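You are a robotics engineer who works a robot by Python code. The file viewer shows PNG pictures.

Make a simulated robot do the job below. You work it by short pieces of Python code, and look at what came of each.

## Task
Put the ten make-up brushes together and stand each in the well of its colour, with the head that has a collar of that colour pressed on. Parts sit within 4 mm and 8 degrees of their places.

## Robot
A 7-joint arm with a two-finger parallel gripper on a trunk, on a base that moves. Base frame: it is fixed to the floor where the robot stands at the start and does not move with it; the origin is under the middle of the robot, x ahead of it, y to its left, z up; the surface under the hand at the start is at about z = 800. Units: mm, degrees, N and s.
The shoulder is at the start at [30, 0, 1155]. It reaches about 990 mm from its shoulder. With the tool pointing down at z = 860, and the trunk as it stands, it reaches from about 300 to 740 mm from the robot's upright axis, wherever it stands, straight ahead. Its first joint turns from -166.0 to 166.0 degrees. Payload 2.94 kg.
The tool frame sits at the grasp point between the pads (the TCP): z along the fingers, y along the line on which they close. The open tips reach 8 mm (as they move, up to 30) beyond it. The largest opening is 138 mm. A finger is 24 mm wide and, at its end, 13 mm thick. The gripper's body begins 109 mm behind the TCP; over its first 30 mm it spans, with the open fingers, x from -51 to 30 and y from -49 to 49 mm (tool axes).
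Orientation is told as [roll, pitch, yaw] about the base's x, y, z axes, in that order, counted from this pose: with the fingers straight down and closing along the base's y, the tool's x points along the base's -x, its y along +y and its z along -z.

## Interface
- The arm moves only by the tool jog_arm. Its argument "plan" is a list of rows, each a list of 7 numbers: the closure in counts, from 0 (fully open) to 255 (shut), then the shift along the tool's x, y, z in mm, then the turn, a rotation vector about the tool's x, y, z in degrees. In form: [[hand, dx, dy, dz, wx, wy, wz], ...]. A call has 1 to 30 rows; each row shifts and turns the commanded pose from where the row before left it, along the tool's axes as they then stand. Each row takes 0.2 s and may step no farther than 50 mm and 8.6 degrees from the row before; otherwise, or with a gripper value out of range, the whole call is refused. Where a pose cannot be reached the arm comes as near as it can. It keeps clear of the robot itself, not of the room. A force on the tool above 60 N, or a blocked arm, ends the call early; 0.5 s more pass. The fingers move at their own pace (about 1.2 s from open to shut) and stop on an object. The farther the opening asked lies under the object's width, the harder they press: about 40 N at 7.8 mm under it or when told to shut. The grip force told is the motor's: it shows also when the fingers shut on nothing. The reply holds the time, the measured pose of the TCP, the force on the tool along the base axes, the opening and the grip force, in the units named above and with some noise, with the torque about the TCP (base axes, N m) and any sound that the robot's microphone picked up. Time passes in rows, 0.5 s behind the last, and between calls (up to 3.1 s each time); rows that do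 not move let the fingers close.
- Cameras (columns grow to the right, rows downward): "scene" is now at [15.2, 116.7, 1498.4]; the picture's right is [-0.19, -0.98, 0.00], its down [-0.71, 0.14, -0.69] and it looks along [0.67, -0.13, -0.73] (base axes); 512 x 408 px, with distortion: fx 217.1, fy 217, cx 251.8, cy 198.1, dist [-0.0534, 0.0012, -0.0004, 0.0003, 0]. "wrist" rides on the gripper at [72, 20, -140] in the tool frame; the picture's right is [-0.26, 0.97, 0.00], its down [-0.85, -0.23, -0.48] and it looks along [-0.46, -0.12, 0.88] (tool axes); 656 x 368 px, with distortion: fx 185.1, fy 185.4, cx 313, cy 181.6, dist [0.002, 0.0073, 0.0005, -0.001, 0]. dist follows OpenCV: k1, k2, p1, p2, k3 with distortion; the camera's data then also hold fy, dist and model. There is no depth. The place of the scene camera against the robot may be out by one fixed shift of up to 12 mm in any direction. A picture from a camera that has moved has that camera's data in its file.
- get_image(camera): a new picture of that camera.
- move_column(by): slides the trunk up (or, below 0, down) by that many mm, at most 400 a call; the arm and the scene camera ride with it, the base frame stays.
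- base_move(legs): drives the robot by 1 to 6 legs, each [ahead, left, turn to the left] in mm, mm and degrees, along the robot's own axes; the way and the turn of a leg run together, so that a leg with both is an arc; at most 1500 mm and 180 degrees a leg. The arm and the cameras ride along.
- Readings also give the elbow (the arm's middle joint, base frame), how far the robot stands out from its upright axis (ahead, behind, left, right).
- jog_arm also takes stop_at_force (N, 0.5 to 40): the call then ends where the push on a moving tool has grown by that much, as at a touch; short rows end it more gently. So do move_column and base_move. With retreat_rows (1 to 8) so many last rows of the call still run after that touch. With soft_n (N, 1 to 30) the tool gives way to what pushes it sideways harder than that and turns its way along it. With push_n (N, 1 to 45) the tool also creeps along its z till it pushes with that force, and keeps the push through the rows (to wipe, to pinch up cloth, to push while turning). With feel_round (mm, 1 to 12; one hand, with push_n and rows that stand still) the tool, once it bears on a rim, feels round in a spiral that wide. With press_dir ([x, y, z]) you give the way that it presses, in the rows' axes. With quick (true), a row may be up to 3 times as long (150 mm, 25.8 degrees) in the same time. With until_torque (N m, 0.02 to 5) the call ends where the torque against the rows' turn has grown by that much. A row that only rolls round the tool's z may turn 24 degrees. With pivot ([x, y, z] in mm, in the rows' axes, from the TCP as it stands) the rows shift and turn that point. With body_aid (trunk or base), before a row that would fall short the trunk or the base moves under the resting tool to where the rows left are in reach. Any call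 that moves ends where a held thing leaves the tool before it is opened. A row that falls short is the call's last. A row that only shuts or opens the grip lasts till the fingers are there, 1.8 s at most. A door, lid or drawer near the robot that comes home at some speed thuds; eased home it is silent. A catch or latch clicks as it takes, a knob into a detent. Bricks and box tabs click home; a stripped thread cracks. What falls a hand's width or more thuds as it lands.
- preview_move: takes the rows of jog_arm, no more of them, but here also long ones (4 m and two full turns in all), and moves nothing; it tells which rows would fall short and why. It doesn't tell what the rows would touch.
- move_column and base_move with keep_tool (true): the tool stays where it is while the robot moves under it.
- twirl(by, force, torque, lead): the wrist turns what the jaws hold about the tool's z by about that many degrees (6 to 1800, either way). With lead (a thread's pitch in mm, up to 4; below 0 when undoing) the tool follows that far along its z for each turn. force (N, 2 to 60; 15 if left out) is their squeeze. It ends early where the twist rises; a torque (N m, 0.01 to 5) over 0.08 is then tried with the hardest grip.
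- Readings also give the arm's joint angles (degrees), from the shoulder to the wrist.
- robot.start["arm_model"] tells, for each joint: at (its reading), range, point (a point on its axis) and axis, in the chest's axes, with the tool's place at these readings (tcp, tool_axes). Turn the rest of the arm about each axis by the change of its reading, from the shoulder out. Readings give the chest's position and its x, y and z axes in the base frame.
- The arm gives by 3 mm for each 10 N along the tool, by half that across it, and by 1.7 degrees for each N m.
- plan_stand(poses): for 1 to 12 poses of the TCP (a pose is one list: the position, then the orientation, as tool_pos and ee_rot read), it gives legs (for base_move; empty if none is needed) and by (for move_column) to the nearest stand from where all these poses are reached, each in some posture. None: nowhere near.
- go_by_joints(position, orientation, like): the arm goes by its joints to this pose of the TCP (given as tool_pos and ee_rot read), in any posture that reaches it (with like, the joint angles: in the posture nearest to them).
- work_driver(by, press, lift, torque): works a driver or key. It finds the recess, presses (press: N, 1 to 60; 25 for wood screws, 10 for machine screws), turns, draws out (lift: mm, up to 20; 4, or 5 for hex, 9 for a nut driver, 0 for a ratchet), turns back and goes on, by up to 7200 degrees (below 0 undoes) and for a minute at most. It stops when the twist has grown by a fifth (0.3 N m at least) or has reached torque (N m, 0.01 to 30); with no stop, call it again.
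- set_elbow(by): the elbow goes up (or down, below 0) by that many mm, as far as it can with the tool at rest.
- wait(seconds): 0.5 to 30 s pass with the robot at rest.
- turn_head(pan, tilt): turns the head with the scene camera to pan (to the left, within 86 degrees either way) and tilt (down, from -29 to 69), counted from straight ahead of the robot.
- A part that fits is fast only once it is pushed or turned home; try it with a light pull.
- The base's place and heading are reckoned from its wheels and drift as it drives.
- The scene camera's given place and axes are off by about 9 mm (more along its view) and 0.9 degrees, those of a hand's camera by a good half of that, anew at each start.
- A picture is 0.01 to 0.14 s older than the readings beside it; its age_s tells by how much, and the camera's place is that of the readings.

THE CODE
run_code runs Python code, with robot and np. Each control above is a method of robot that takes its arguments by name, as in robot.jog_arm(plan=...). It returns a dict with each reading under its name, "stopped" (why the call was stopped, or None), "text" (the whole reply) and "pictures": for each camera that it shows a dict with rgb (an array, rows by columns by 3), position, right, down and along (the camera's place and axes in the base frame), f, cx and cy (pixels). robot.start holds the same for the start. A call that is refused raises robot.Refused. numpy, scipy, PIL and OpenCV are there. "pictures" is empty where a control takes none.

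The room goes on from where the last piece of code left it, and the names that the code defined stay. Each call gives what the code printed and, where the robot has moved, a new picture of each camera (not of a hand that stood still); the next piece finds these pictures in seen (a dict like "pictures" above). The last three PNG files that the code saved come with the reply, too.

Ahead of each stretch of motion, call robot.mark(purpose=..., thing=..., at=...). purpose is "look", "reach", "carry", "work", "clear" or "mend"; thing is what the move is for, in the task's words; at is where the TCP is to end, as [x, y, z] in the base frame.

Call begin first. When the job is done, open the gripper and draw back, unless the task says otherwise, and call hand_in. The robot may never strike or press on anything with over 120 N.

Request:
begin()

```text
The code runs in /workdir/runs/start0.
time_s: 0.0
tool_pos: [442.8, 59.0, 1136.4]
ee_rot: [0.0, 0.0, 0.0]
wrist_force: [-0.2, 0.2, -1.4]
moment: [0.0, -0.01, -0.01]
finger_gap: 137.6
grip_force: 0.0
joint angles: [-14.8, 7.3, -7.3, 104.7, 1.0, 68.0, 7.1]
elbow: [108.9, 16.2, 1508.3]
trunk travel left (down, up): [-375.0, 79.0]
robot x, y, heading: [-2.4, 1.5, -0.1]
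stands out: [494.0, 283.0, 283.0, 283.0]
chest position: [0.2, 0.5, 1155.2]
chest axes: [[1.0, 0.0, 0.0], [0.0, 1.0, 0.0], [0.0, 0.0, 1.0]]
head pan, tilt: [-10.9, 46.7]
at 0 s; pictures: scene, wrist
```

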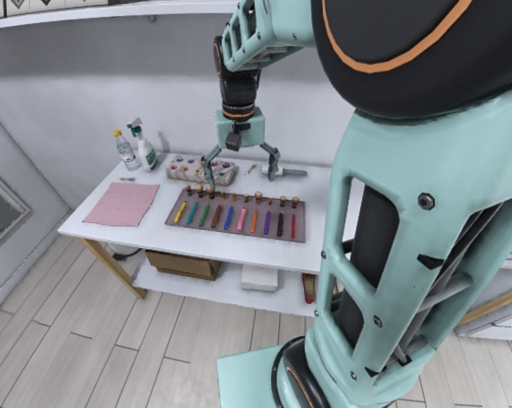

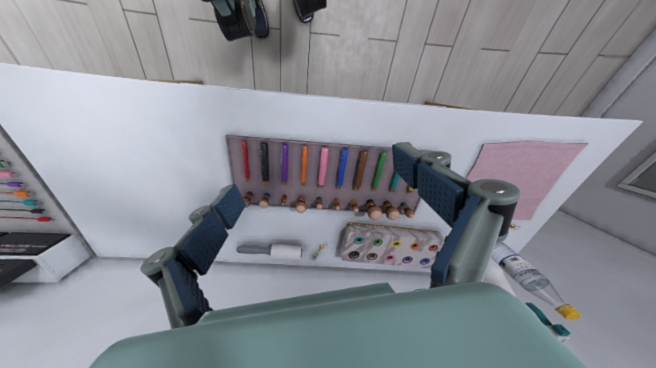

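```python
from PIL import Image
import cv2, json
s=robot.start
print({k:v for k,v in s.items() if k not in('pictures',)})
for k,p in s['pictures'].items():
    print(k,{a:b for a,b in p.items() if a!='rgb'}, p['rgb'].shape)
def crop(p,box,sc,name):
    im=Image.fromarray(p['rgb']).crop(box)
    im=im.resize((im.width*sc,im.height*sc),Image.BICUBIC); im.save(name)
crop(s['pictures']['scene'],(140,140,330,260),7,'a.png')
crop(s['pictures']['wrist'],(210,120,460,280),6,'b.png')
```

```text
{'stopped': None, 'text': 'time_s: 0.0\ntool_pos: [442.8, 59.0, 1136.4]\nee_rot: [0.0, 0.0, 0.0]\nwrist_force: [-0.2, 0.2, -1.4]\nmoment: [0.0, -0.01, -0.01]\nfinger_gap: 137.6\ngrip_force: 0.0\njoint angles: [-14.8, 7.3, -7.3, 104.7, 1.0, 68.0, 7.1]\nelbow: [108.9, 16.2, 1508.3]\ntrunk travel left (down, up): [-375.0, 79.0]\nrobot x, y, heading: [-2.4, 1.5, -0.1]\nstands out: [494.0, 283.0, 283.0, 283.0]\nchest position: [0.2, 0.5, 1155.2]\nchest axes: [[1.0, 0.0, 0.0], [0.0, 1.0, 0.0], [0.0, 0.0, 1.0]]\nhead pan, tilt: [-10.9, 46.7]', 'time_s': 0.0, 'tool_pos': [442.8, 59.0, 1136.4], 'ee_rot': [0.0, 0.0, 0.0], 'wrist_force': [-0.2, 0.2, -1.4], 'moment': [0.0, -0.01, -0.01], 'finger_gap': 137.6, 'grip_force': 0.0, 'joint angles': [-14.8, 7.3, -7.3, 104.7, 1.0, 68.0, 7.1], 'elbow': [108.9, 16.2, 1508.3], 'trunk travel left (down, up)': [-375.0, 79.0], 'robot x, y, heading': [-2.4, 1.5, -0.1], 'stands out': [494.0, 283.0, 283.0, 283.0], 'chest position': [0.2, 0.5, 1155.2], 'chest axes': [[1.0, 0.0, 0.0], [0.0, 1.0, 0.0], [0.0, 0.0, 1.0]], 'head pan, tilt': [-10.9, 46.7], 'arm_model': {'at': [-14.75, 7.33, -7.31, 104.73, 1.02, 68.0, 7.12], 'range': [[-164.0, 164.0], [-84.0, 118.0], [-147.0, 147.0], [2.0, 147.0], [-164.0, 164.0], [-115.0, 115.0], [-172.0, 172.0]], 'point': [[30.0, 0.0, -140.0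], [30.0, 0.0, 0.0], [43.3, 3.5, 107.1], [108.0, 16.0, 352.7], [223.7, 31.1, 342.5], [442.7, 58.5, 253.4], [442.7, 58.5, 183.4]], 'axis': [[0.0, 0.0, -1.0], [-0.2546, 0.967, 0.0], [0.1233, 0.0325, 0.9918], [-0.1306, 0.9913, -0.0162], [0.9201, 0.115, -0.3745], [-0.124, 0.9923, 0.0002], [0.0001, 0.0002, -1.0]], 'slides': [False, False, False, False, False, False, False], 'tcp': [442.7, 58.6, -18.6], 'tool_axes': [[-1.0, -0.0001, -0.0001], [-0.0001, 1.0, 0.0002], [0.0001, 0.0002, -1.0]]}}
scene {'position': array([  15.2,  116.7, 1498.4]), 'right': array([-0.1885, -0.9821,  0.    ]), 'down': array([-0.7145,  0.1371, -0.6861]), 'along': array([ 0.6738, -0.1293, -0.7275]), 'f': 217.1, 'cx': 251.8, 'cy': 198.1, 'fy': 217.0, 'dist': array([-0.0534,  0.0012, -0.0004,  0.0003,  0.    ]), 'model': 'radial', 'age_s': 0.054} (408, 512, 3)
wrist {'position': array([ 369.4,   78.5, 1274.3]), 'right': array([2.621e-01, 9.651e-01, 1.000e-04]), 'down': array([ 0.8483, -0.2305,  0.4766]), 'along': array([ 0.46  , -0.1248, -0.8791]), 'f': 185.1, 'cx': 313.0, 'cy': 181.6, 'fy': 185.4, 'dist': array([ 0.002 ,  0.0073,  0.0005, -0.001 ,  0.    ]), 'model': 'radial', 'age_s': 0.023} (368, 656, 3)
at 0 s; pictures: a.png, b.png
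```

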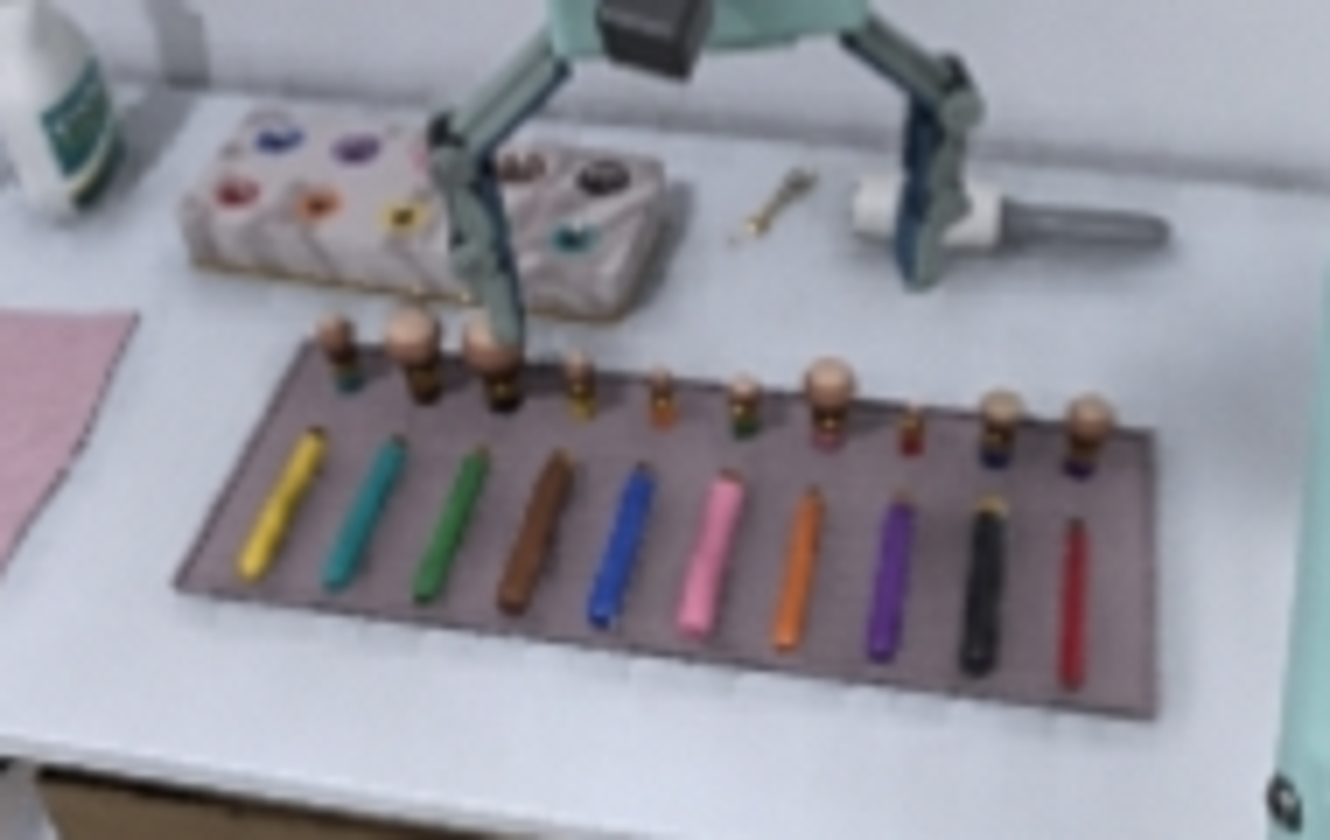

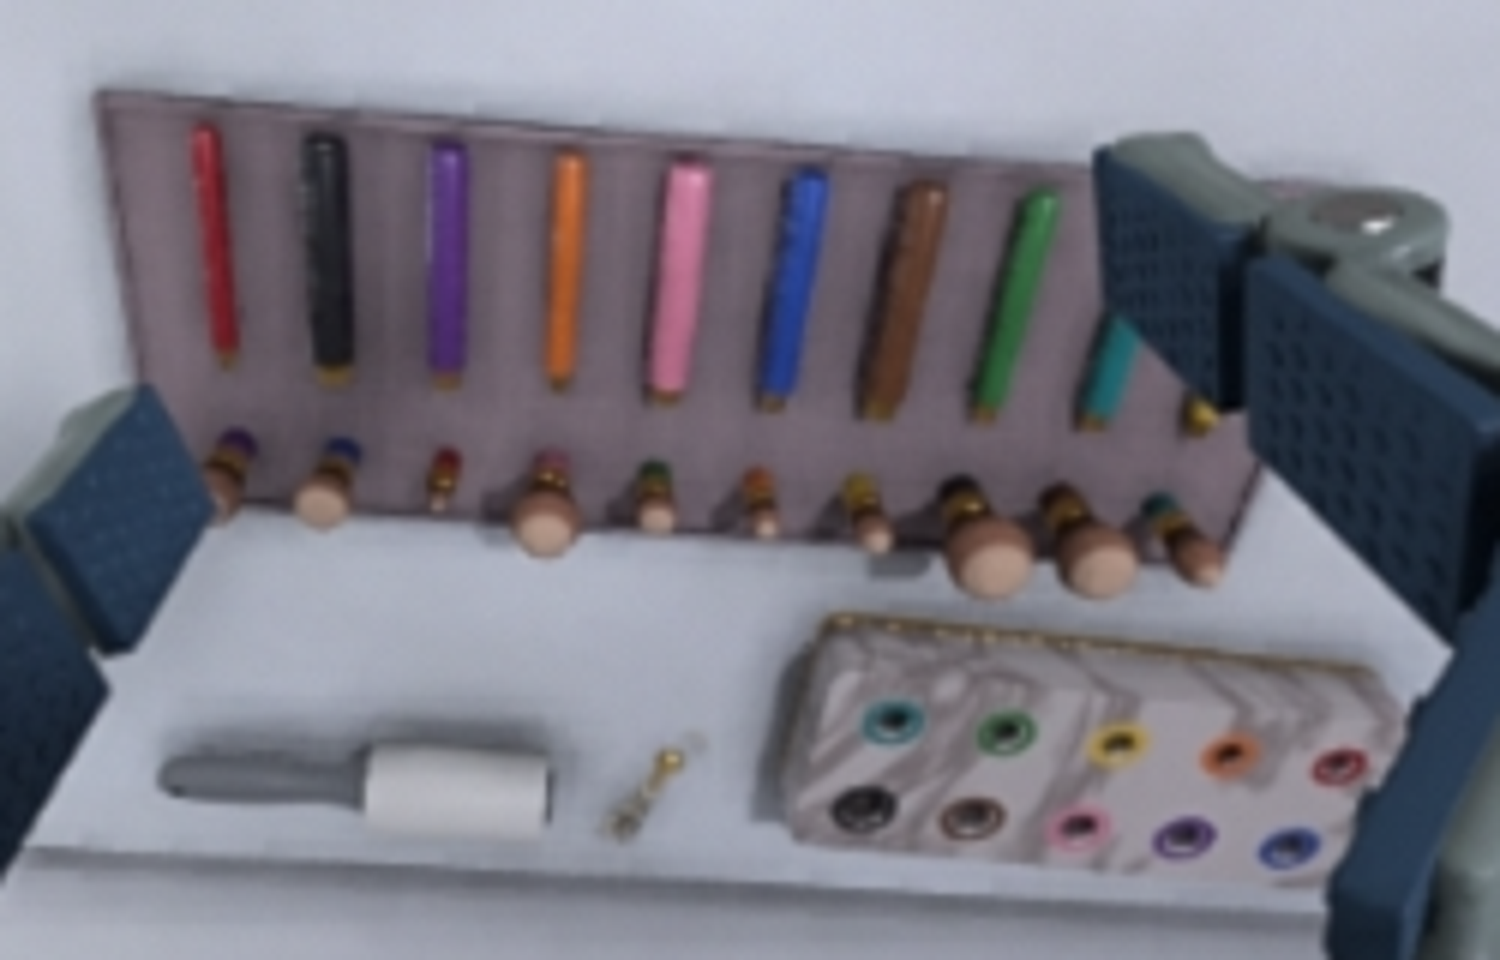

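```python
from scipy.spatial.transform import Rotation as Rot
def Kof(p): return np.array([[p['f'],0,p['cx']],[0,p['fy'],p['cy']],[0,0,1.]])
def Rc(p): return np.array([p['right'],p['down'],p['along']]).T
def ray(p,uv):
    n=cv2.undistortPoints(np.array(uv,float).reshape(-1,1,2),Kof(p),np.array(p['dist'],float)).reshape(-1,2)[0]
    d=Rc(p)@np.array([n[0],n[1],1.]); return np.array(p['position'],float),d/np.linalg.norm(d)
def onz(p,uv,z):
    o,d=ray(p,uv); return o+d*(z-o[2])/d[2]
def proj(p,X):
    X=np.atleast_2d(np.array(X,float)); Xc=(X-p['position'])@Rc(p)
    return cv2.projectPoints(Xc,np.zeros(3),np.zeros(3),Kof(p),np.array(p['dist'],float))[0].reshape(-1,2)
def tri(obs):
    A=np.zeros((3,3));b=np.zeros(3);L=[]
    for p,uv in obs:
        o,d=ray(p,uv);M=np.eye(3)-np.outer(d,d);A+=M;b+=M@o;L.append((M,o))
    X=np.linalg.solve(A,b); return X,[round(float(np.linalg.norm(M@(X-o))),1) for M,o in L]
np.set_printoptions(precision=1,suppress=True,linewidth=160)
S0=s['pictures']['scene'];W0=s['pictures']['wrist']
a=lambda x,y:(140+(x+.5)/7-.5,140+(y+.5)/7-.5)
b=lambda x,y:(210+(x+.5)/6-.5,120+(y+.5)/6-.5)
P={'matNR':(a(1155,716),b(97,92)),'red_butt':(a(1072,685),b(205,125)),'red_tip':(a(1077,512),b(228,368)),
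'blk_butt':(a(978,670),b(325,135)),'blk_tip':(a(992,500),b(335,383)),'green_butt':(a(425,600),b(1045,192)),'green_tip':(a(483,447),b(983,420)),
'w_teal':(a(573,238),b(893,722)),'w_black':(a(604,177),b(864,808)),'w_red':(a(236,191),b(1340,767)),'w_blue':(a(278,138),b(1290,847)),'w_yel':(a(403,216),b(1118,745)),
'h_pink_top':(a(829,375),b(545,530)),'h_pink_bot':(a(828,440),b(552,465)),'h_red_top':(a(912,408),b(438,505)),'h_red_bot':(a(911,447),b(447,460)),'h_brown_top':(a(413,325),b(1100,572)),'h_brown_bot':(a(427,395),b(1058,498))}
for k,(u,v) in P.items(): print(k,*tri([(S0,u),(W0,v)]), onz(W0,v,800),onz(S0,u,800))
def avgimg(cam,n=8):
    ps=[robot.get_image(camera=cam)['pictures'][cam] for i in range(n)]
    p=dict(ps[-1]); p['rgb']=np.mean([q['rgb'].astype(float) for q in ps],0).round().astype(np.uint8)
    for k in('position','right','down','along'): p[k]=np.mean([q[k] for q in ps],0)
    return p,ps
r=robot.get_image(camera='wrist'); print(r['text'], r.keys())
```

```text
matNR [ 430.8 -182.1  759.1] [7.2, 7.2] [ 428.  -168.7  800. ] [ 404.3 -158.5  800. ]
red_butt [ 458.3 -141.2  760.3] [6.5, 6.5] [ 453.1 -130.5  800. ] [ 431.6 -121.   800. ]
red_tip [ 574.7 -180.6  769.7] [6.5, 6.5] [ 565.6 -171.6  800. ] [ 547.1 -162.   800. ]
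blk_butt [478.4 -90.4 758.8] [5.5, 5.5] [470.8 -82.2 800. ] [450.7 -73.6 800. ]
blk_tip [ 602.7 -135.4  758.6] [6.9, 6.9] [ 586.9 -124.8  800. ] [ 565.7 -114.8  800. ]
green_butt [604.7 233.4 738.2] [3.1, 3.1] [579.1 218.2 800. ] [554.8 221.4 800. ]
green_tip [744.1 192.6 718.8] [2.9, 2.9] [691.  178.2 800. ] [666.2 182.5 800. ]
w_teal [1069.1  110.3  625.3] [4.4, 4.4] [883.9 104.3 800. ] [854.7 109.  800. ]
w_black [1246.3   70.9  553.8] [6.1, 6.1] [951.3  76.2 800. ] [920.   79.9 800. ]
w_red [978.5 354.  796.2] [10.2, 10.2] [990.2 357.6 800. ] [956.4 349.2 800. ]
w_blue [1025.2  321.1  807.7] [11.1, 11.1] [1055.9  329.6  800. ] [1016.8  321.   800. ]
w_yel [969.4 237.8 760.3] [10.3, 10.3] [937.3 230.3 800. ] [902.8 227.5 800. ]
h_pink_top [709.8 -51.4 779.6] [6.0, 6.0] [698.2 -51.9 800. ] [687.  -40.8 800. ]
h_pink_bot [714.5 -53.  708.7] [5.6, 5.6] [660.2 -36.5 800. ] [631.7 -28.4 800. ]
h_red_top [ 683.6 -104.   767.9] [8.7, 8.7] [ 668.3 -100.8  800. ] [648.4 -86.2 800. ]
h_red_bot [ 679.8 -103.8  731.1] [7.1, 7.1] [643.4 -87.  800. ] [616.3 -77.5 800. ]
h_brown_top [814.5 229.8 780.4] [6.0, 6.0] [803.1 228.3 800. ] [785.6 222.8 800. ]
h_brown_bot [822.  233.3 701.9] [5.2, 5.2] [748.3 210.4 800. ] [717.9 215.4 800. ]
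taken dict_keys(['stopped', 'text', 'taken', 'pictures'])
at 0 s; pictures: none, as the robot has not moved
```

```python
S0,Sl=avgimg('scene',12);W0,Wl=avgimg('wrist',12)
print([q['position'] for q in Wl[:4]], [q['along']*1000 for q in Wl[:4]])
def ortho(p,z,x0,x1,y0,y1,res=1.0,grid=100):
    xs=np.arange(x1,x0,-res);ys=np.arange(y1,y0,-res)
    X,Y=np.meshgrid(xs,ys,indexing='ij')
    uv=proj(p,np.c_[X.ravel(),Y.ravel(),np.full(X.size,z)]).reshape(*X.shape,2).astype(np.float32)
    im=cv2.remap(p['rgb'],uv[...,0],uv[...,1],cv2.INTER_CUBIC)
    if grid:
        for x in np.arange(np.ceil(x0/grid)*grid,x1,grid):
            i=int(round((x1-x)/res)); cv2.line(im,(0,i),(im.shape[1],i),(255,255,0),1); cv2.putText(im,str(int(x)),(2,i-2),0,0.4,(255,0,0),1)
        for y in np.arange(np.ceil(y0/grid)*grid,y1,grid):
            j=int(round((y1-y)/res)); cv2.line(im,(j,0),(j,im.shape[0]),(255,255,0),1); cv2.putText(im,str(int(y)),(j+2,12),0,0.4,(255,0,0),1)
    return im
Image.fromarray(ortho(W0,800,150,1200,-600,900)).save('a.png')
Image.fromarray(ortho(S0,800,150,1200,-600,900)).save('b.png')
crop(S0,(0,0,512,408),3,'c.png')
```

```text
[array([ 369.4,   78.5, 1274.3]), array([ 369.4,   78.5, 1274.3]), array([ 369.4,   78.5, 1274.3]), array([ 369.4,   78.5, 1274.3])] [array([ 460. , -124.8, -879.1]), array([ 460. , -124.8, -879.1]), array([ 460. , -124.8, -879.1]), array([ 460. , -124.8, -879.1])]
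at 0 s; pictures: a.png, b.png, c.png
```

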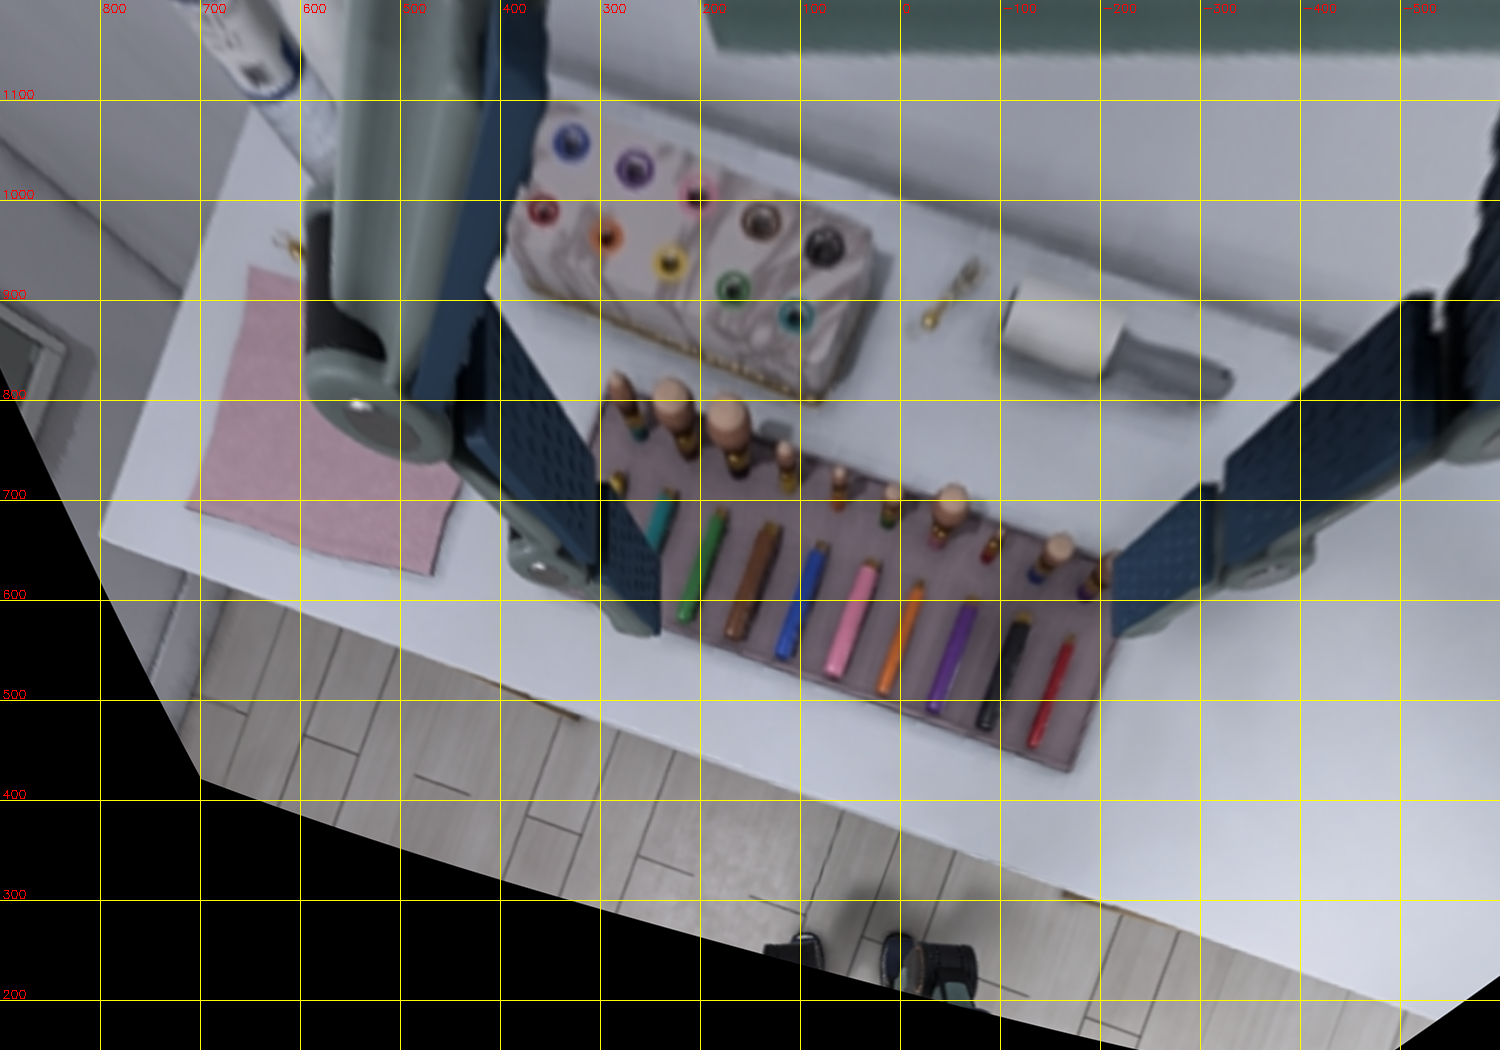

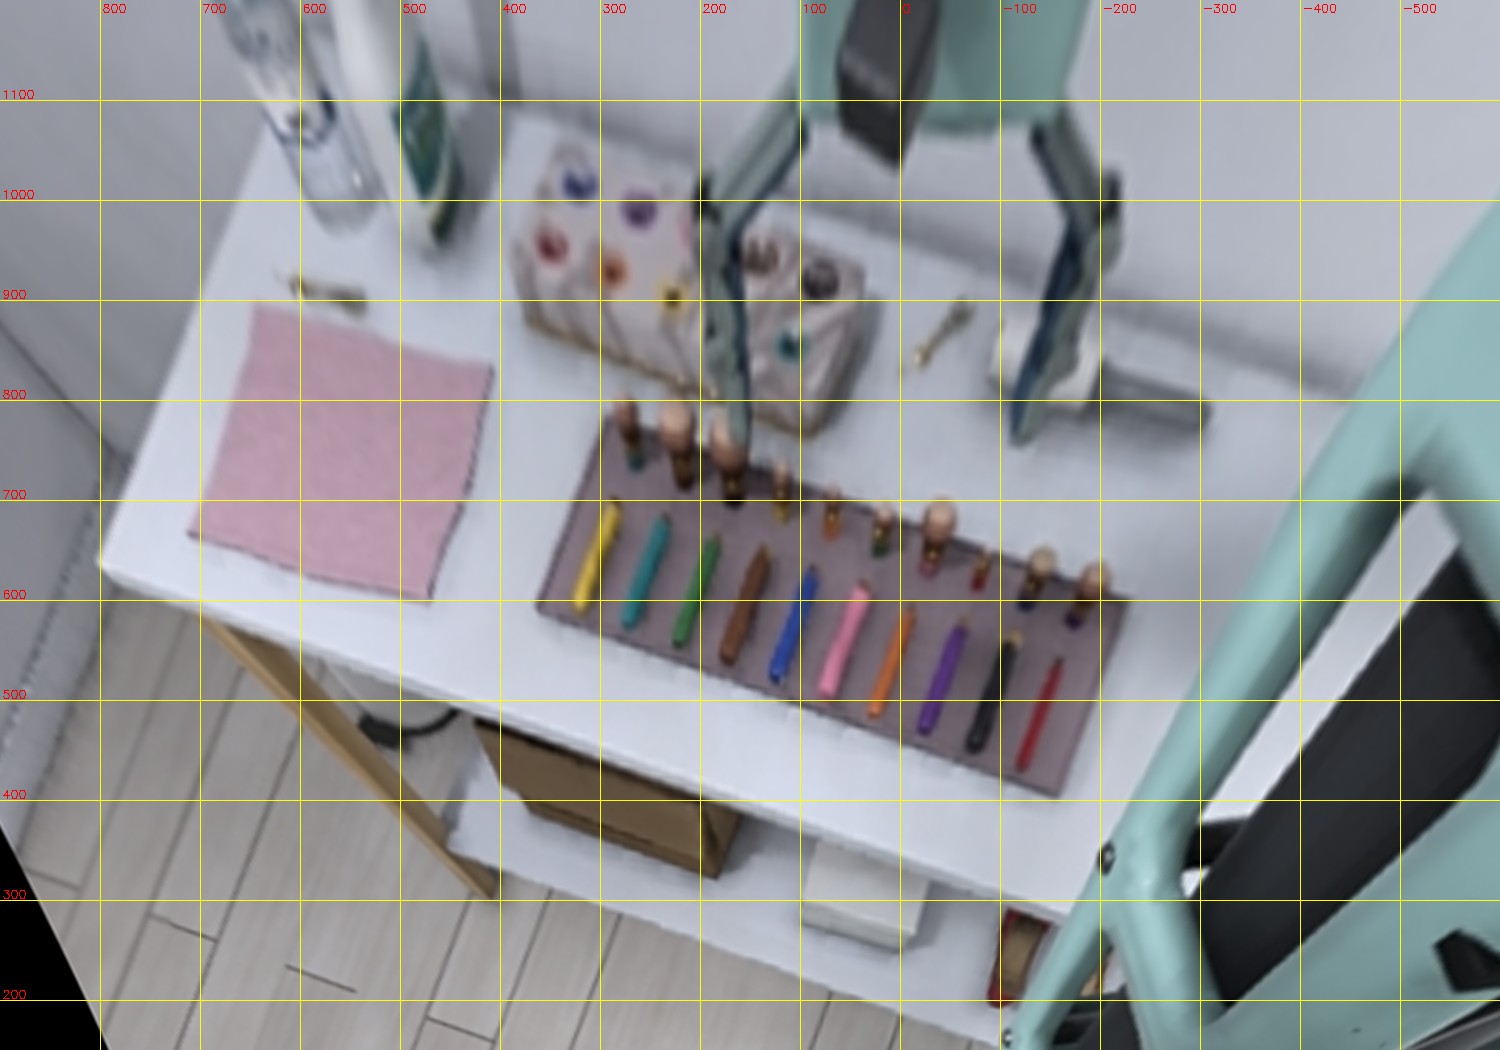

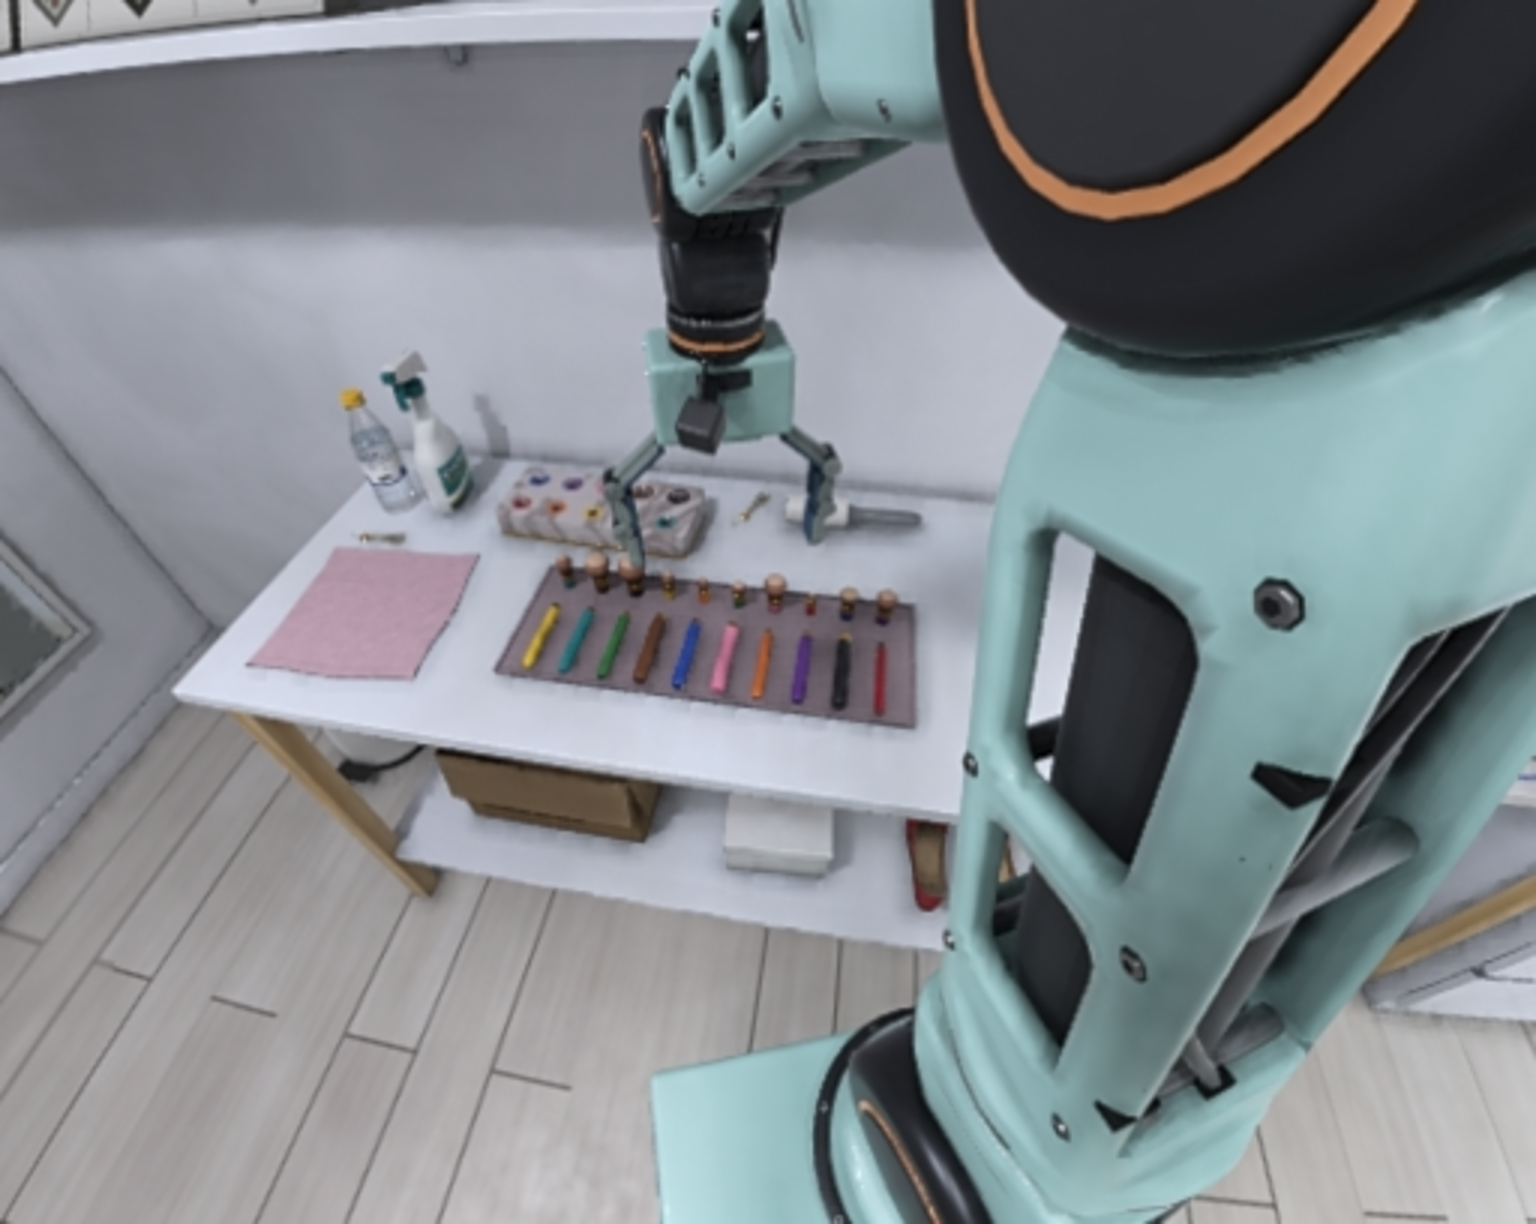

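```python
crop(W0,(150,0,450,110),5,'a.png')
crop(W0,(210,120,460,280),6,'b.png')
AM=s['arm_model']
q0=np.array(AM['at']);PT=np.array(AM['point']);AX=np.array(AM['axis']);RG=np.array(AM['range'])
TCP0=np.array(AM['tcp']);TA0=np.array(AM['tool_axes']).T
def fk(q,full=False):
    R=np.eye(3);t=np.zeros(3);pts=[];axs=[]
    for i in range(7):
        pts.append(R@PT[i]+t);axs.append(R@AX[i])
        Ri=Rot.from_rotvec(AX[i]/np.linalg.norm(AX[i])*np.radians(q[i]-q0[i])).as_matrix()
        t=t+R@(PT[i]-Ri@PT[i]);R=R@Ri
    if full: return R@TCP0+t,R@TA0,np.array(pts),np.array(axs)
    return R@TCP0+t,R@TA0
print(fk(np.zeros(7),True))
# table direction
e1=onz(W0,(0,63.5),800);e2=onz(W0,(641,121),800);print(e1,e2,np.degrees(np.arctan2(*(e2-e1)[[1,0]])))
```

```text
(array([ 29.8,   0. , 982. ]), array([[ 1.,  0., -0.],
       [-0.,  1., -0.],
       [ 0.,  0.,  1.]]), array([[  30. ,    0. , -140. ],
       [  30. ,    0. ,   -0. ],
       [  30. ,   -0. ,  108. ],
       [  64.1,   -0. ,  360. ],
       [  29.9,   -0. ,  472. ],
       [  29.8,   -0. ,  710. ],
       [  29.8,   -0. ,  780. ]]), array([[ 0.,  0., -1.],
       [-0.,  1.,  0.],
       [-0.,  0.,  1.],
       [-0.,  1.,  0.],
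       [-0., -0.,  1.],
       [-0.,  1.,  0.],
       [-0., -0.,  1.]]))
[ 181.4 -537.7  800. ] [663.2 798.6 800. ] 70.17396685769229
at 0 s; pictures: a.png, b.png
```

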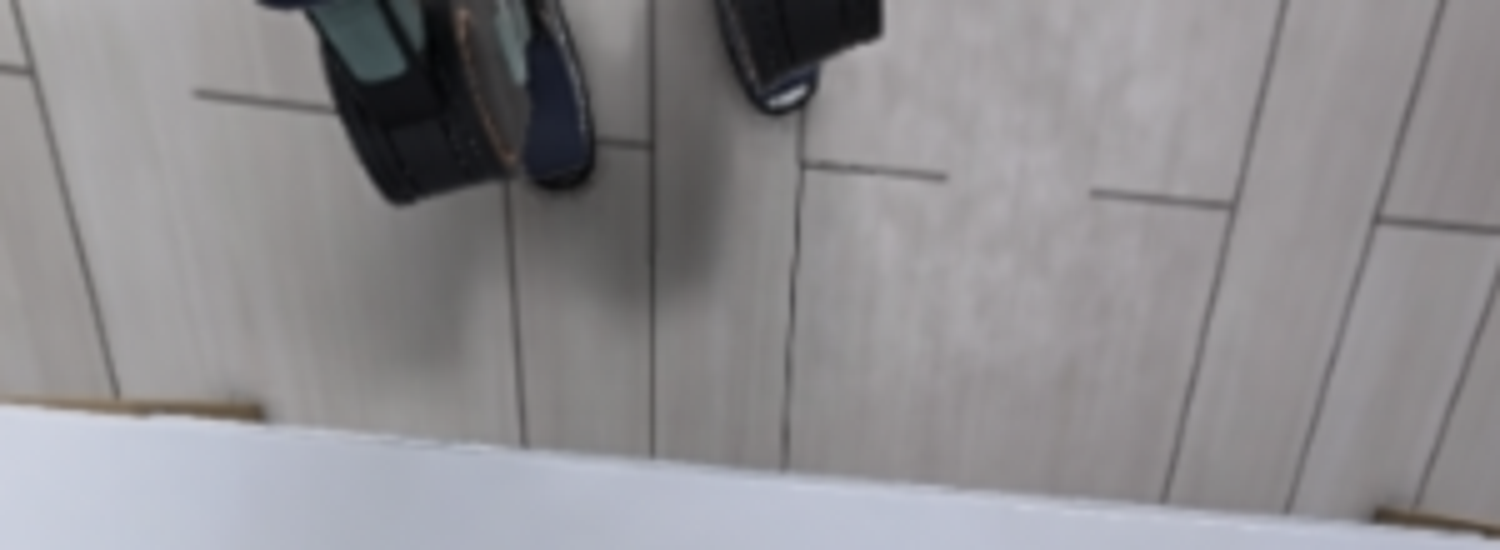

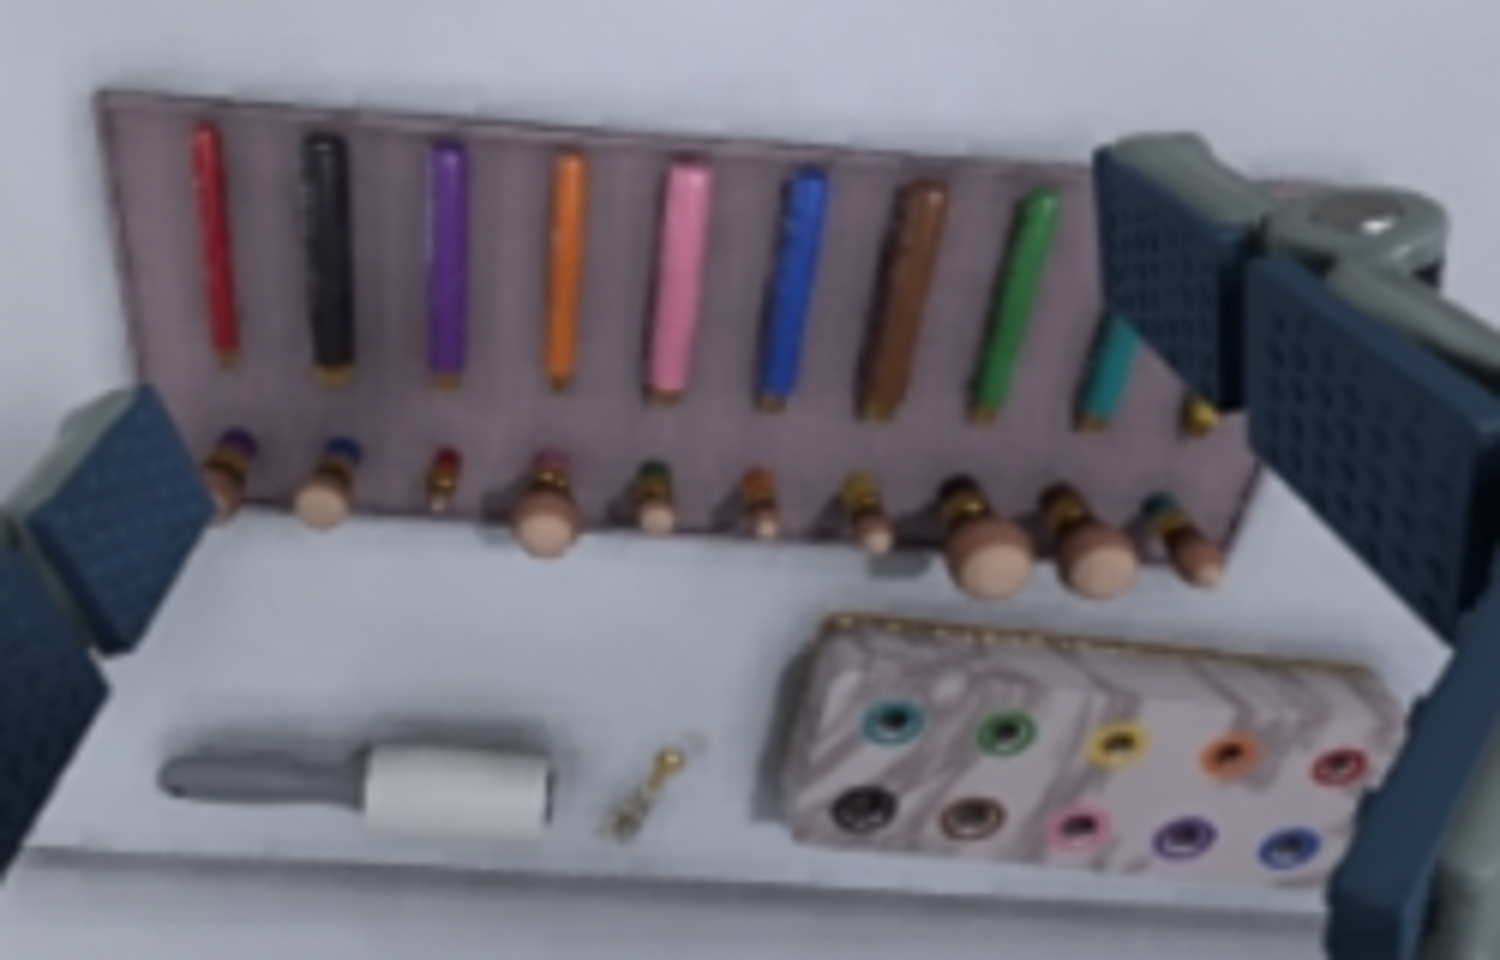

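```python
from scipy.optimize import least_squares
TH=np.radians(-19.8)
RT=Rot.from_rotvec([0,0,TH]).as_matrix()   # table->base
toT=lambda X:np.array(X)@RT
toB=lambda X:np.array(X)@RT.T
for k,(u,v) in P.items():
    z=850 if k[0]=='w' else (850 if 'top' in k else 808)
    print(k,toT(onz(W0,v,z)),toT(onz(S0,u,z)))
# clean model
PZ=np.array([[30,0,-140],[30,0,0],[30,0,108],[64.1,0,360],[30,0,472],[30,0,710],[30,0,780.]])
AZ=np.array([[0,0,-1],[0,1,0],[0,0,1],[0,1,0],[0,0,1],[0,1,0],[0,0,1.]])
def rodr(a,t):
    K=np.array([[0,-a[2],a[1]],[a[2],0,-a[0]],[-a[1],a[0],0]]);return np.eye(3)+np.sin(t)*K+(1-np.cos(t))*K@K
def fk(q,full=False):
    R=np.eye(3);t=np.zeros(3);pts=[];axs=[]
    for i in range(7):
        pts.append(R@PZ[i]+t);axs.append(R@AZ[i])
        Ri=rodr(AZ[i],np.radians(q[i]));t=t+R@(PZ[i]-Ri@PZ[i]);R=R@Ri
    p=R@np.array([30,0,982.])+t
    return (p,R,np.array(pts),np.array(axs)) if full else (p,R)
print(fk(q0))
def ik(p,R,qs,it=60,w=0.0):
    q=np.array(qs,float)
    for k in range(it):
        pp,RR,pts,axs=fk(q,True)
        e=np.r_[p-pp,300*Rot.from_matrix(R@RR.T).as_rotvec()]
        if np.linalg.norm(e)<0.05: break
        J=np.r_[np.cross(axs,pp-pts).T,300*axs.T]
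        act=np.ones(7)
        for _ in range(3):
            Ja=J*act; dq=Ja.T@np.linalg.solve(Ja@Ja.T+25*np.eye(6),e)
            dq=np.degrees(dq); dq*=min(1,15/np.abs(dq).max())
            bad=((q+dq<RG[:,0])|(q+dq>RG[:,1]))&(act>0)
            if not bad.any(): break
            act[bad]=0
        q=np.clip(q+dq,RG[:,0],RG[:,1])
    return q,np.linalg.norm(e)
def Rtool(elev,az=0,up=False):
    # tool z points elev deg below horizontal toward azimuth az (table frame); up: camera on upper/far side
    e=np.radians(elev);z=np.array([np.cos(e),0,-np.sin(e)]);x=np.array([-np.sin(e),0,-np.cos(e)])*(-1 if up else 1)
    return Rot.from_rotvec([0,0,np.radians(az)]).as_matrix()@np.c_[x,np.cross(z,x),z]
for v0 in (300,380):
  for zc in (1155,1230):
    C=np.array([50,v0,zc])
    for a_ in (20,30,35,40):
        out=[]
        for v in (30,85,290,500):
            q,e=ik(np.array([555,v,812])-C,Rtool(90+a_),q0); out.append((round(e),q.round().astype(int).tolist()))
        print(v0,zc,a_,out)
```

```text
matNR [457.5 -10.1 808. ] [428.8 -10.7 808. ]
red_butt [468.   33.5 808. ] [441.6  33.3 808. ]
red_tip [585.7  33.  808. ] [562.8  33.9 808. ]
blk_butt [468.2  84.1 808. ] [443.5  83.7 808. ]
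blk_tip [589.9  83.3 808. ] [564.3  84.  808. ]
green_butt [468.4 398.1 808. ] [441.6 393.  808. ]
green_tip [585.2 398.3 808. ] [558.2 394.1 808. ]
w_teal [746.2 376.6 850. ] [710.5 372.2 850. ]
w_black [811.5 373.4 850. ] [776.6 367.4 850. ]
w_red [758.9 622.  850. ] [723.8 614.  850. ]
w_blue [822.7 618.4 850. ] [785.5 608.4 850. ]
w_yel [752.9 498.9 850. ] [715.3 490.9 850. ]
h_pink_top [637.2 188.9 850. ] [611.1 188.7 850. ]
h_pink_bot [628.3 189.4 808. ] [596.8 186.5 808. ]
h_red_top [626.9 138.7 850. ] [591.7 136.8 850. ]
h_red_bot [629.5 137.1 808. ] [598.9 135.6 808. ]
h_brown_top [640.6 456.5 850. ] [614.3 449.9 850. ]
h_brown_bot [627.6 447.2 808. ] [595.4 442.1 808. ]
(array([442.6,  58.5, -18.7]), array([[-1.,  0.,  0.],
       [ 0.,  1.,  0.],
       [-0.,  0., -1.]]))
300 1155 20 [(0, [17, 67, -16, 65, 7, 67, -29]), (0, [12, 64, -15, 72, 7, 64, -25]), (0, [-4, 58, -8, 84, 7, 59, -6]), (0, [-20, 62, -1, 74, 8, 63, 14])]
300 1155 30 [(0, [17, 76, -16, 48, 4, 84, -26]), (0, [12, 72, -15, 57, 4, 80, -22]), (0, [-4, 66, -8, 70, 7, 75, -5]), (0, [-18, 70, -1, 59, 10, 80, 14])]
300 1155 35 [(0, [18, 83, -17, 36, 3, 94, -26]), (0, [13, 78, -15, 47, 3, 89, -22]), (0, [-3, 70, -8, 62, 7, 83, -5]), (0, [-18, 76, 0, 50, 10, 88, 14])]
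300 1155 40 [(3, [19, 95, -31, 14, 15, 109, -27]), (0, [14, 84, -15, 35, 2, 99, -21]), (0, [-3, 75, -8, 54, 6, 91, -4]), (0, [-17, 82, 0, 38, 11, 98, 15])]
300 1230 20 [(0, [18, 76, -15, 60, 7, 64, -28]), (0, [13, 73, -13, 67, 7, 60, -24]), (0, [-4, 67, -7, 79, 8, 54, -6]), (0, [-20, 71, -1, 69, 8, 59, 14])]
300 1230 30 [(0, [19, 87, -16, 39, 4, 83, -25]), (0, [13, 82, -14, 50, 5, 78, -21]), (0, [-3, 75, -7, 64, 7, 71, -5]), (0, [-18, 80, 0, 52, 10, 77, 14])]
300 1230 35 [(0, [22, 101, -16, 11, 3, 101, -24]), (0, [14, 89, -15, 37, 4, 88, -20]), (0, [-3, 80, -8, 55, 7, 80, -4]), (0, [-18, 87, 0, 40, 10, 87, 14])]
300 1230 40 [(16, [20, 100, -17, 14, 2, 102, -23]), (3, [16, 98, -15, 18, 3, 102, -19]), (0, [-2, 86, -8, 45, 7, 90, -4]), (0, [-17, 98, 0, 19, 11, 102, 16])]
380 1155 20 [(0, [24, 74, -17, 50, 7, 75, -35]), (0, [19, 69, -16, 61, 7, 69, -31]), (0, [2, 59, -11, 82, 7, 60, -14]), (0, [-14, 59, -3, 80, 8, 61, 7])]
380 1155 30 [(0, [27, 91, -18, 17, 3, 99, -32]), (0, [20, 79, -17, 42, 4, 87, -28]), (0, [2, 67, -11, 68, 6, 75, -12]), (0, [-13, 67, -3, 66, 9, 76, 7])]
380 1155 35 [(14, [27, 94, -19, 12, 2, 103, -31]), (0, [21, 87, -17, 26, 2, 99, -27]), (0, [3, 72, -11, 60, 5, 84, -12]), (0, [-12, 72, -3, 58, 9, 85, 7])]
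380 1155 40 [(36, [26, 95, -19, 10, 0, 108, -31]), (16, [23, 96, -18, 10, 1, 110, -27]), (0, [3, 77, -11, 51, 5, 92, -11]), (0, [-12, 77, -3, 49, 9, 93, 7])]
380 1230 20 [(0, [26, 84, -17, 42, 7, 72, -33]), (0, [20, 78, -15, 55, 7, 66, -30]), (0, [3, 68, -10, 77, 8, 55, -14]), (0, [-14, 68, -3, 76, 8, 56, 6])]
380 1230 30 [(15, [27, 96, -18, 19, 4, 92, -30]), (0, [21, 90, -16, 31, 4, 87, -27]), (0, [3, 76, -10, 62, 6, 72, -12]), (0, [-13, 77, -3, 60, 9, 73, 6])]
380 1230 35 [(26, [26, 97, -18, 17, 2, 94, -29]), (8, [23, 98, -17, 16, 3, 97, -26]), (0, [3, 82, -10, 53, 6, 81, -11]), (0, [-12, 82, -3, 50, 9, 82, 7])]
380 1230 40 [(41, [26, 98, -19, 15, 1, 97, -29]), (23, [22, 99, -17, 14, 1, 100, -25]), (0, [4, 88, -10, 41, 5, 91, -10]), (0, [-11, 89, -3, 38, 9, 93, 7])]
at 0 s; pictures: none, as the robot has not moved
```

```python
tgt=toB([45,290,0])[:2]-np.array([-2.4,1.5]); th=np.radians(-19.7)
V=np.sin(th)/th*np.eye(2)+(1-np.cos(th))/th*np.array([[0,-1],[1,0]])
al=np.linalg.solve(V,tgt);print(al)
robot.mark(purpose='reach',thing='stand in front of the brush mat and holder',at=(toB([45+445,290+58,1136])).tolist())
r=robot.base_move(legs=[[float(al[0]),float(al[1]),-19.7]]);print(r['text'])
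print(toT([*r['robot x, y, heading'][:2],0]))
```

```text
[ 97.5 278.2]
time_s: 3.1
tool_pos: [581.7, 161.4, 1137.4]
ee_rot: [-0.1, 0.0, -20.3]
wrist_force: [-0.4, 0.4, 0.8]
moment: [0.01, -0.02, -0.01]
finger_gap: 137.6
grip_force: 0.0
joint angles: [-14.8, 7.3, -7.3, 104.7, 1.0, 68.0, 7.1]
elbow: [255.5, 236.0, 1507.2]
trunk travel left (down, up): [-375.0, 79.0]
robot x, y, heading: [146.9, 259.8, -20.3]
stands out: [494.0, 283.0, 283.0, 283.0]
chest position: [146.8, 259.9, 1154.6]
chest axes: [[0.938, -0.3466, 0.0002], [0.3466, 0.938, 0.0], [-0.0002, 0.0001, 1.0]]
head pan, tilt: [-10.9, 46.7]
[ 50.2 294.2   0. ]
at 3 s; pictures: scene, wrist
```

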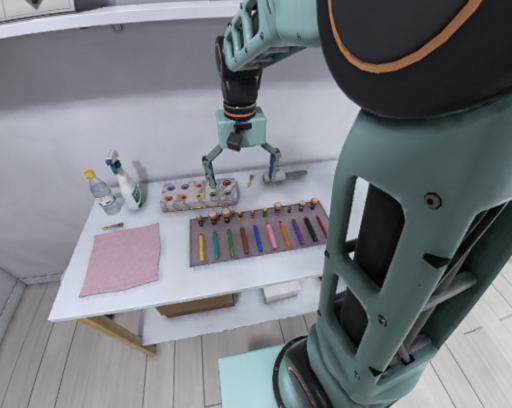

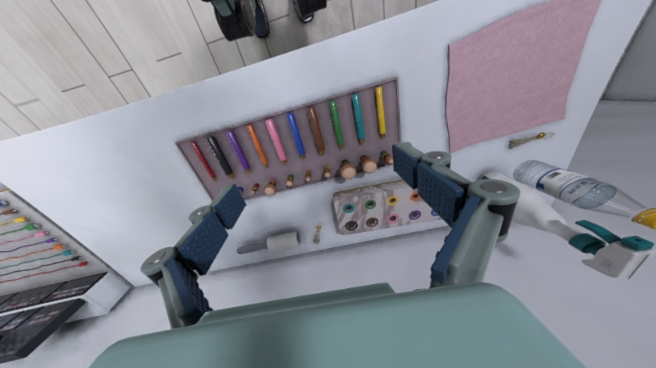

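```python
def camT(p):
    q=dict(p)
    for k in('position','right','down','along'): q[k]=toT(p[k])
    return q
RD=np.diag([-1.,1,-1])
def poseT(r):
    R=Rot.from_euler('xyz',r['ee_rot'],degrees=True).as_matrix()@RD
    return toT(r['tool_pos']),RT.T@R
VIEWS={}
def snap(name,n=10,cam='wrist'):
    p,_=avgimg(cam,n);p=camT(p);p['r']=LAST;VIEWS[name]=p;return p
LAST=r
W1=snap('W1');S1=snap('S1',cam='scene');VIEWS['W0']=camT(W0);VIEWS['S0']=camT(S0)
pp,RR=poseT(r);print(pp,RR, (W1['position']-pp)@RR, np.round(RR.T@Rc(W1),4).tolist())
Image.fromarray(ortho(W1,808,420,900,-50,700,0.5,50)).save('a.png')
Image.fromarray(ortho(VIEWS['W0'],808,420,900,-50,700,0.5,50)).save('b.png')
crop(S1,(150,170,340,275),7,'c.png')
```

```text
[ 492.6  348.9 1137.4] [[-1.  0. -0.]
 [ 0.  1. -0.]
 [-0. -0. -1.]] [  73.4   20.4 -138.1] [[-0.2608, -0.8496, -0.4582], [0.9654, -0.2307, -0.1214], [-0.0025, -0.4741, 0.8805]]
at 3 s; pictures: a.png, b.png, c.png
```

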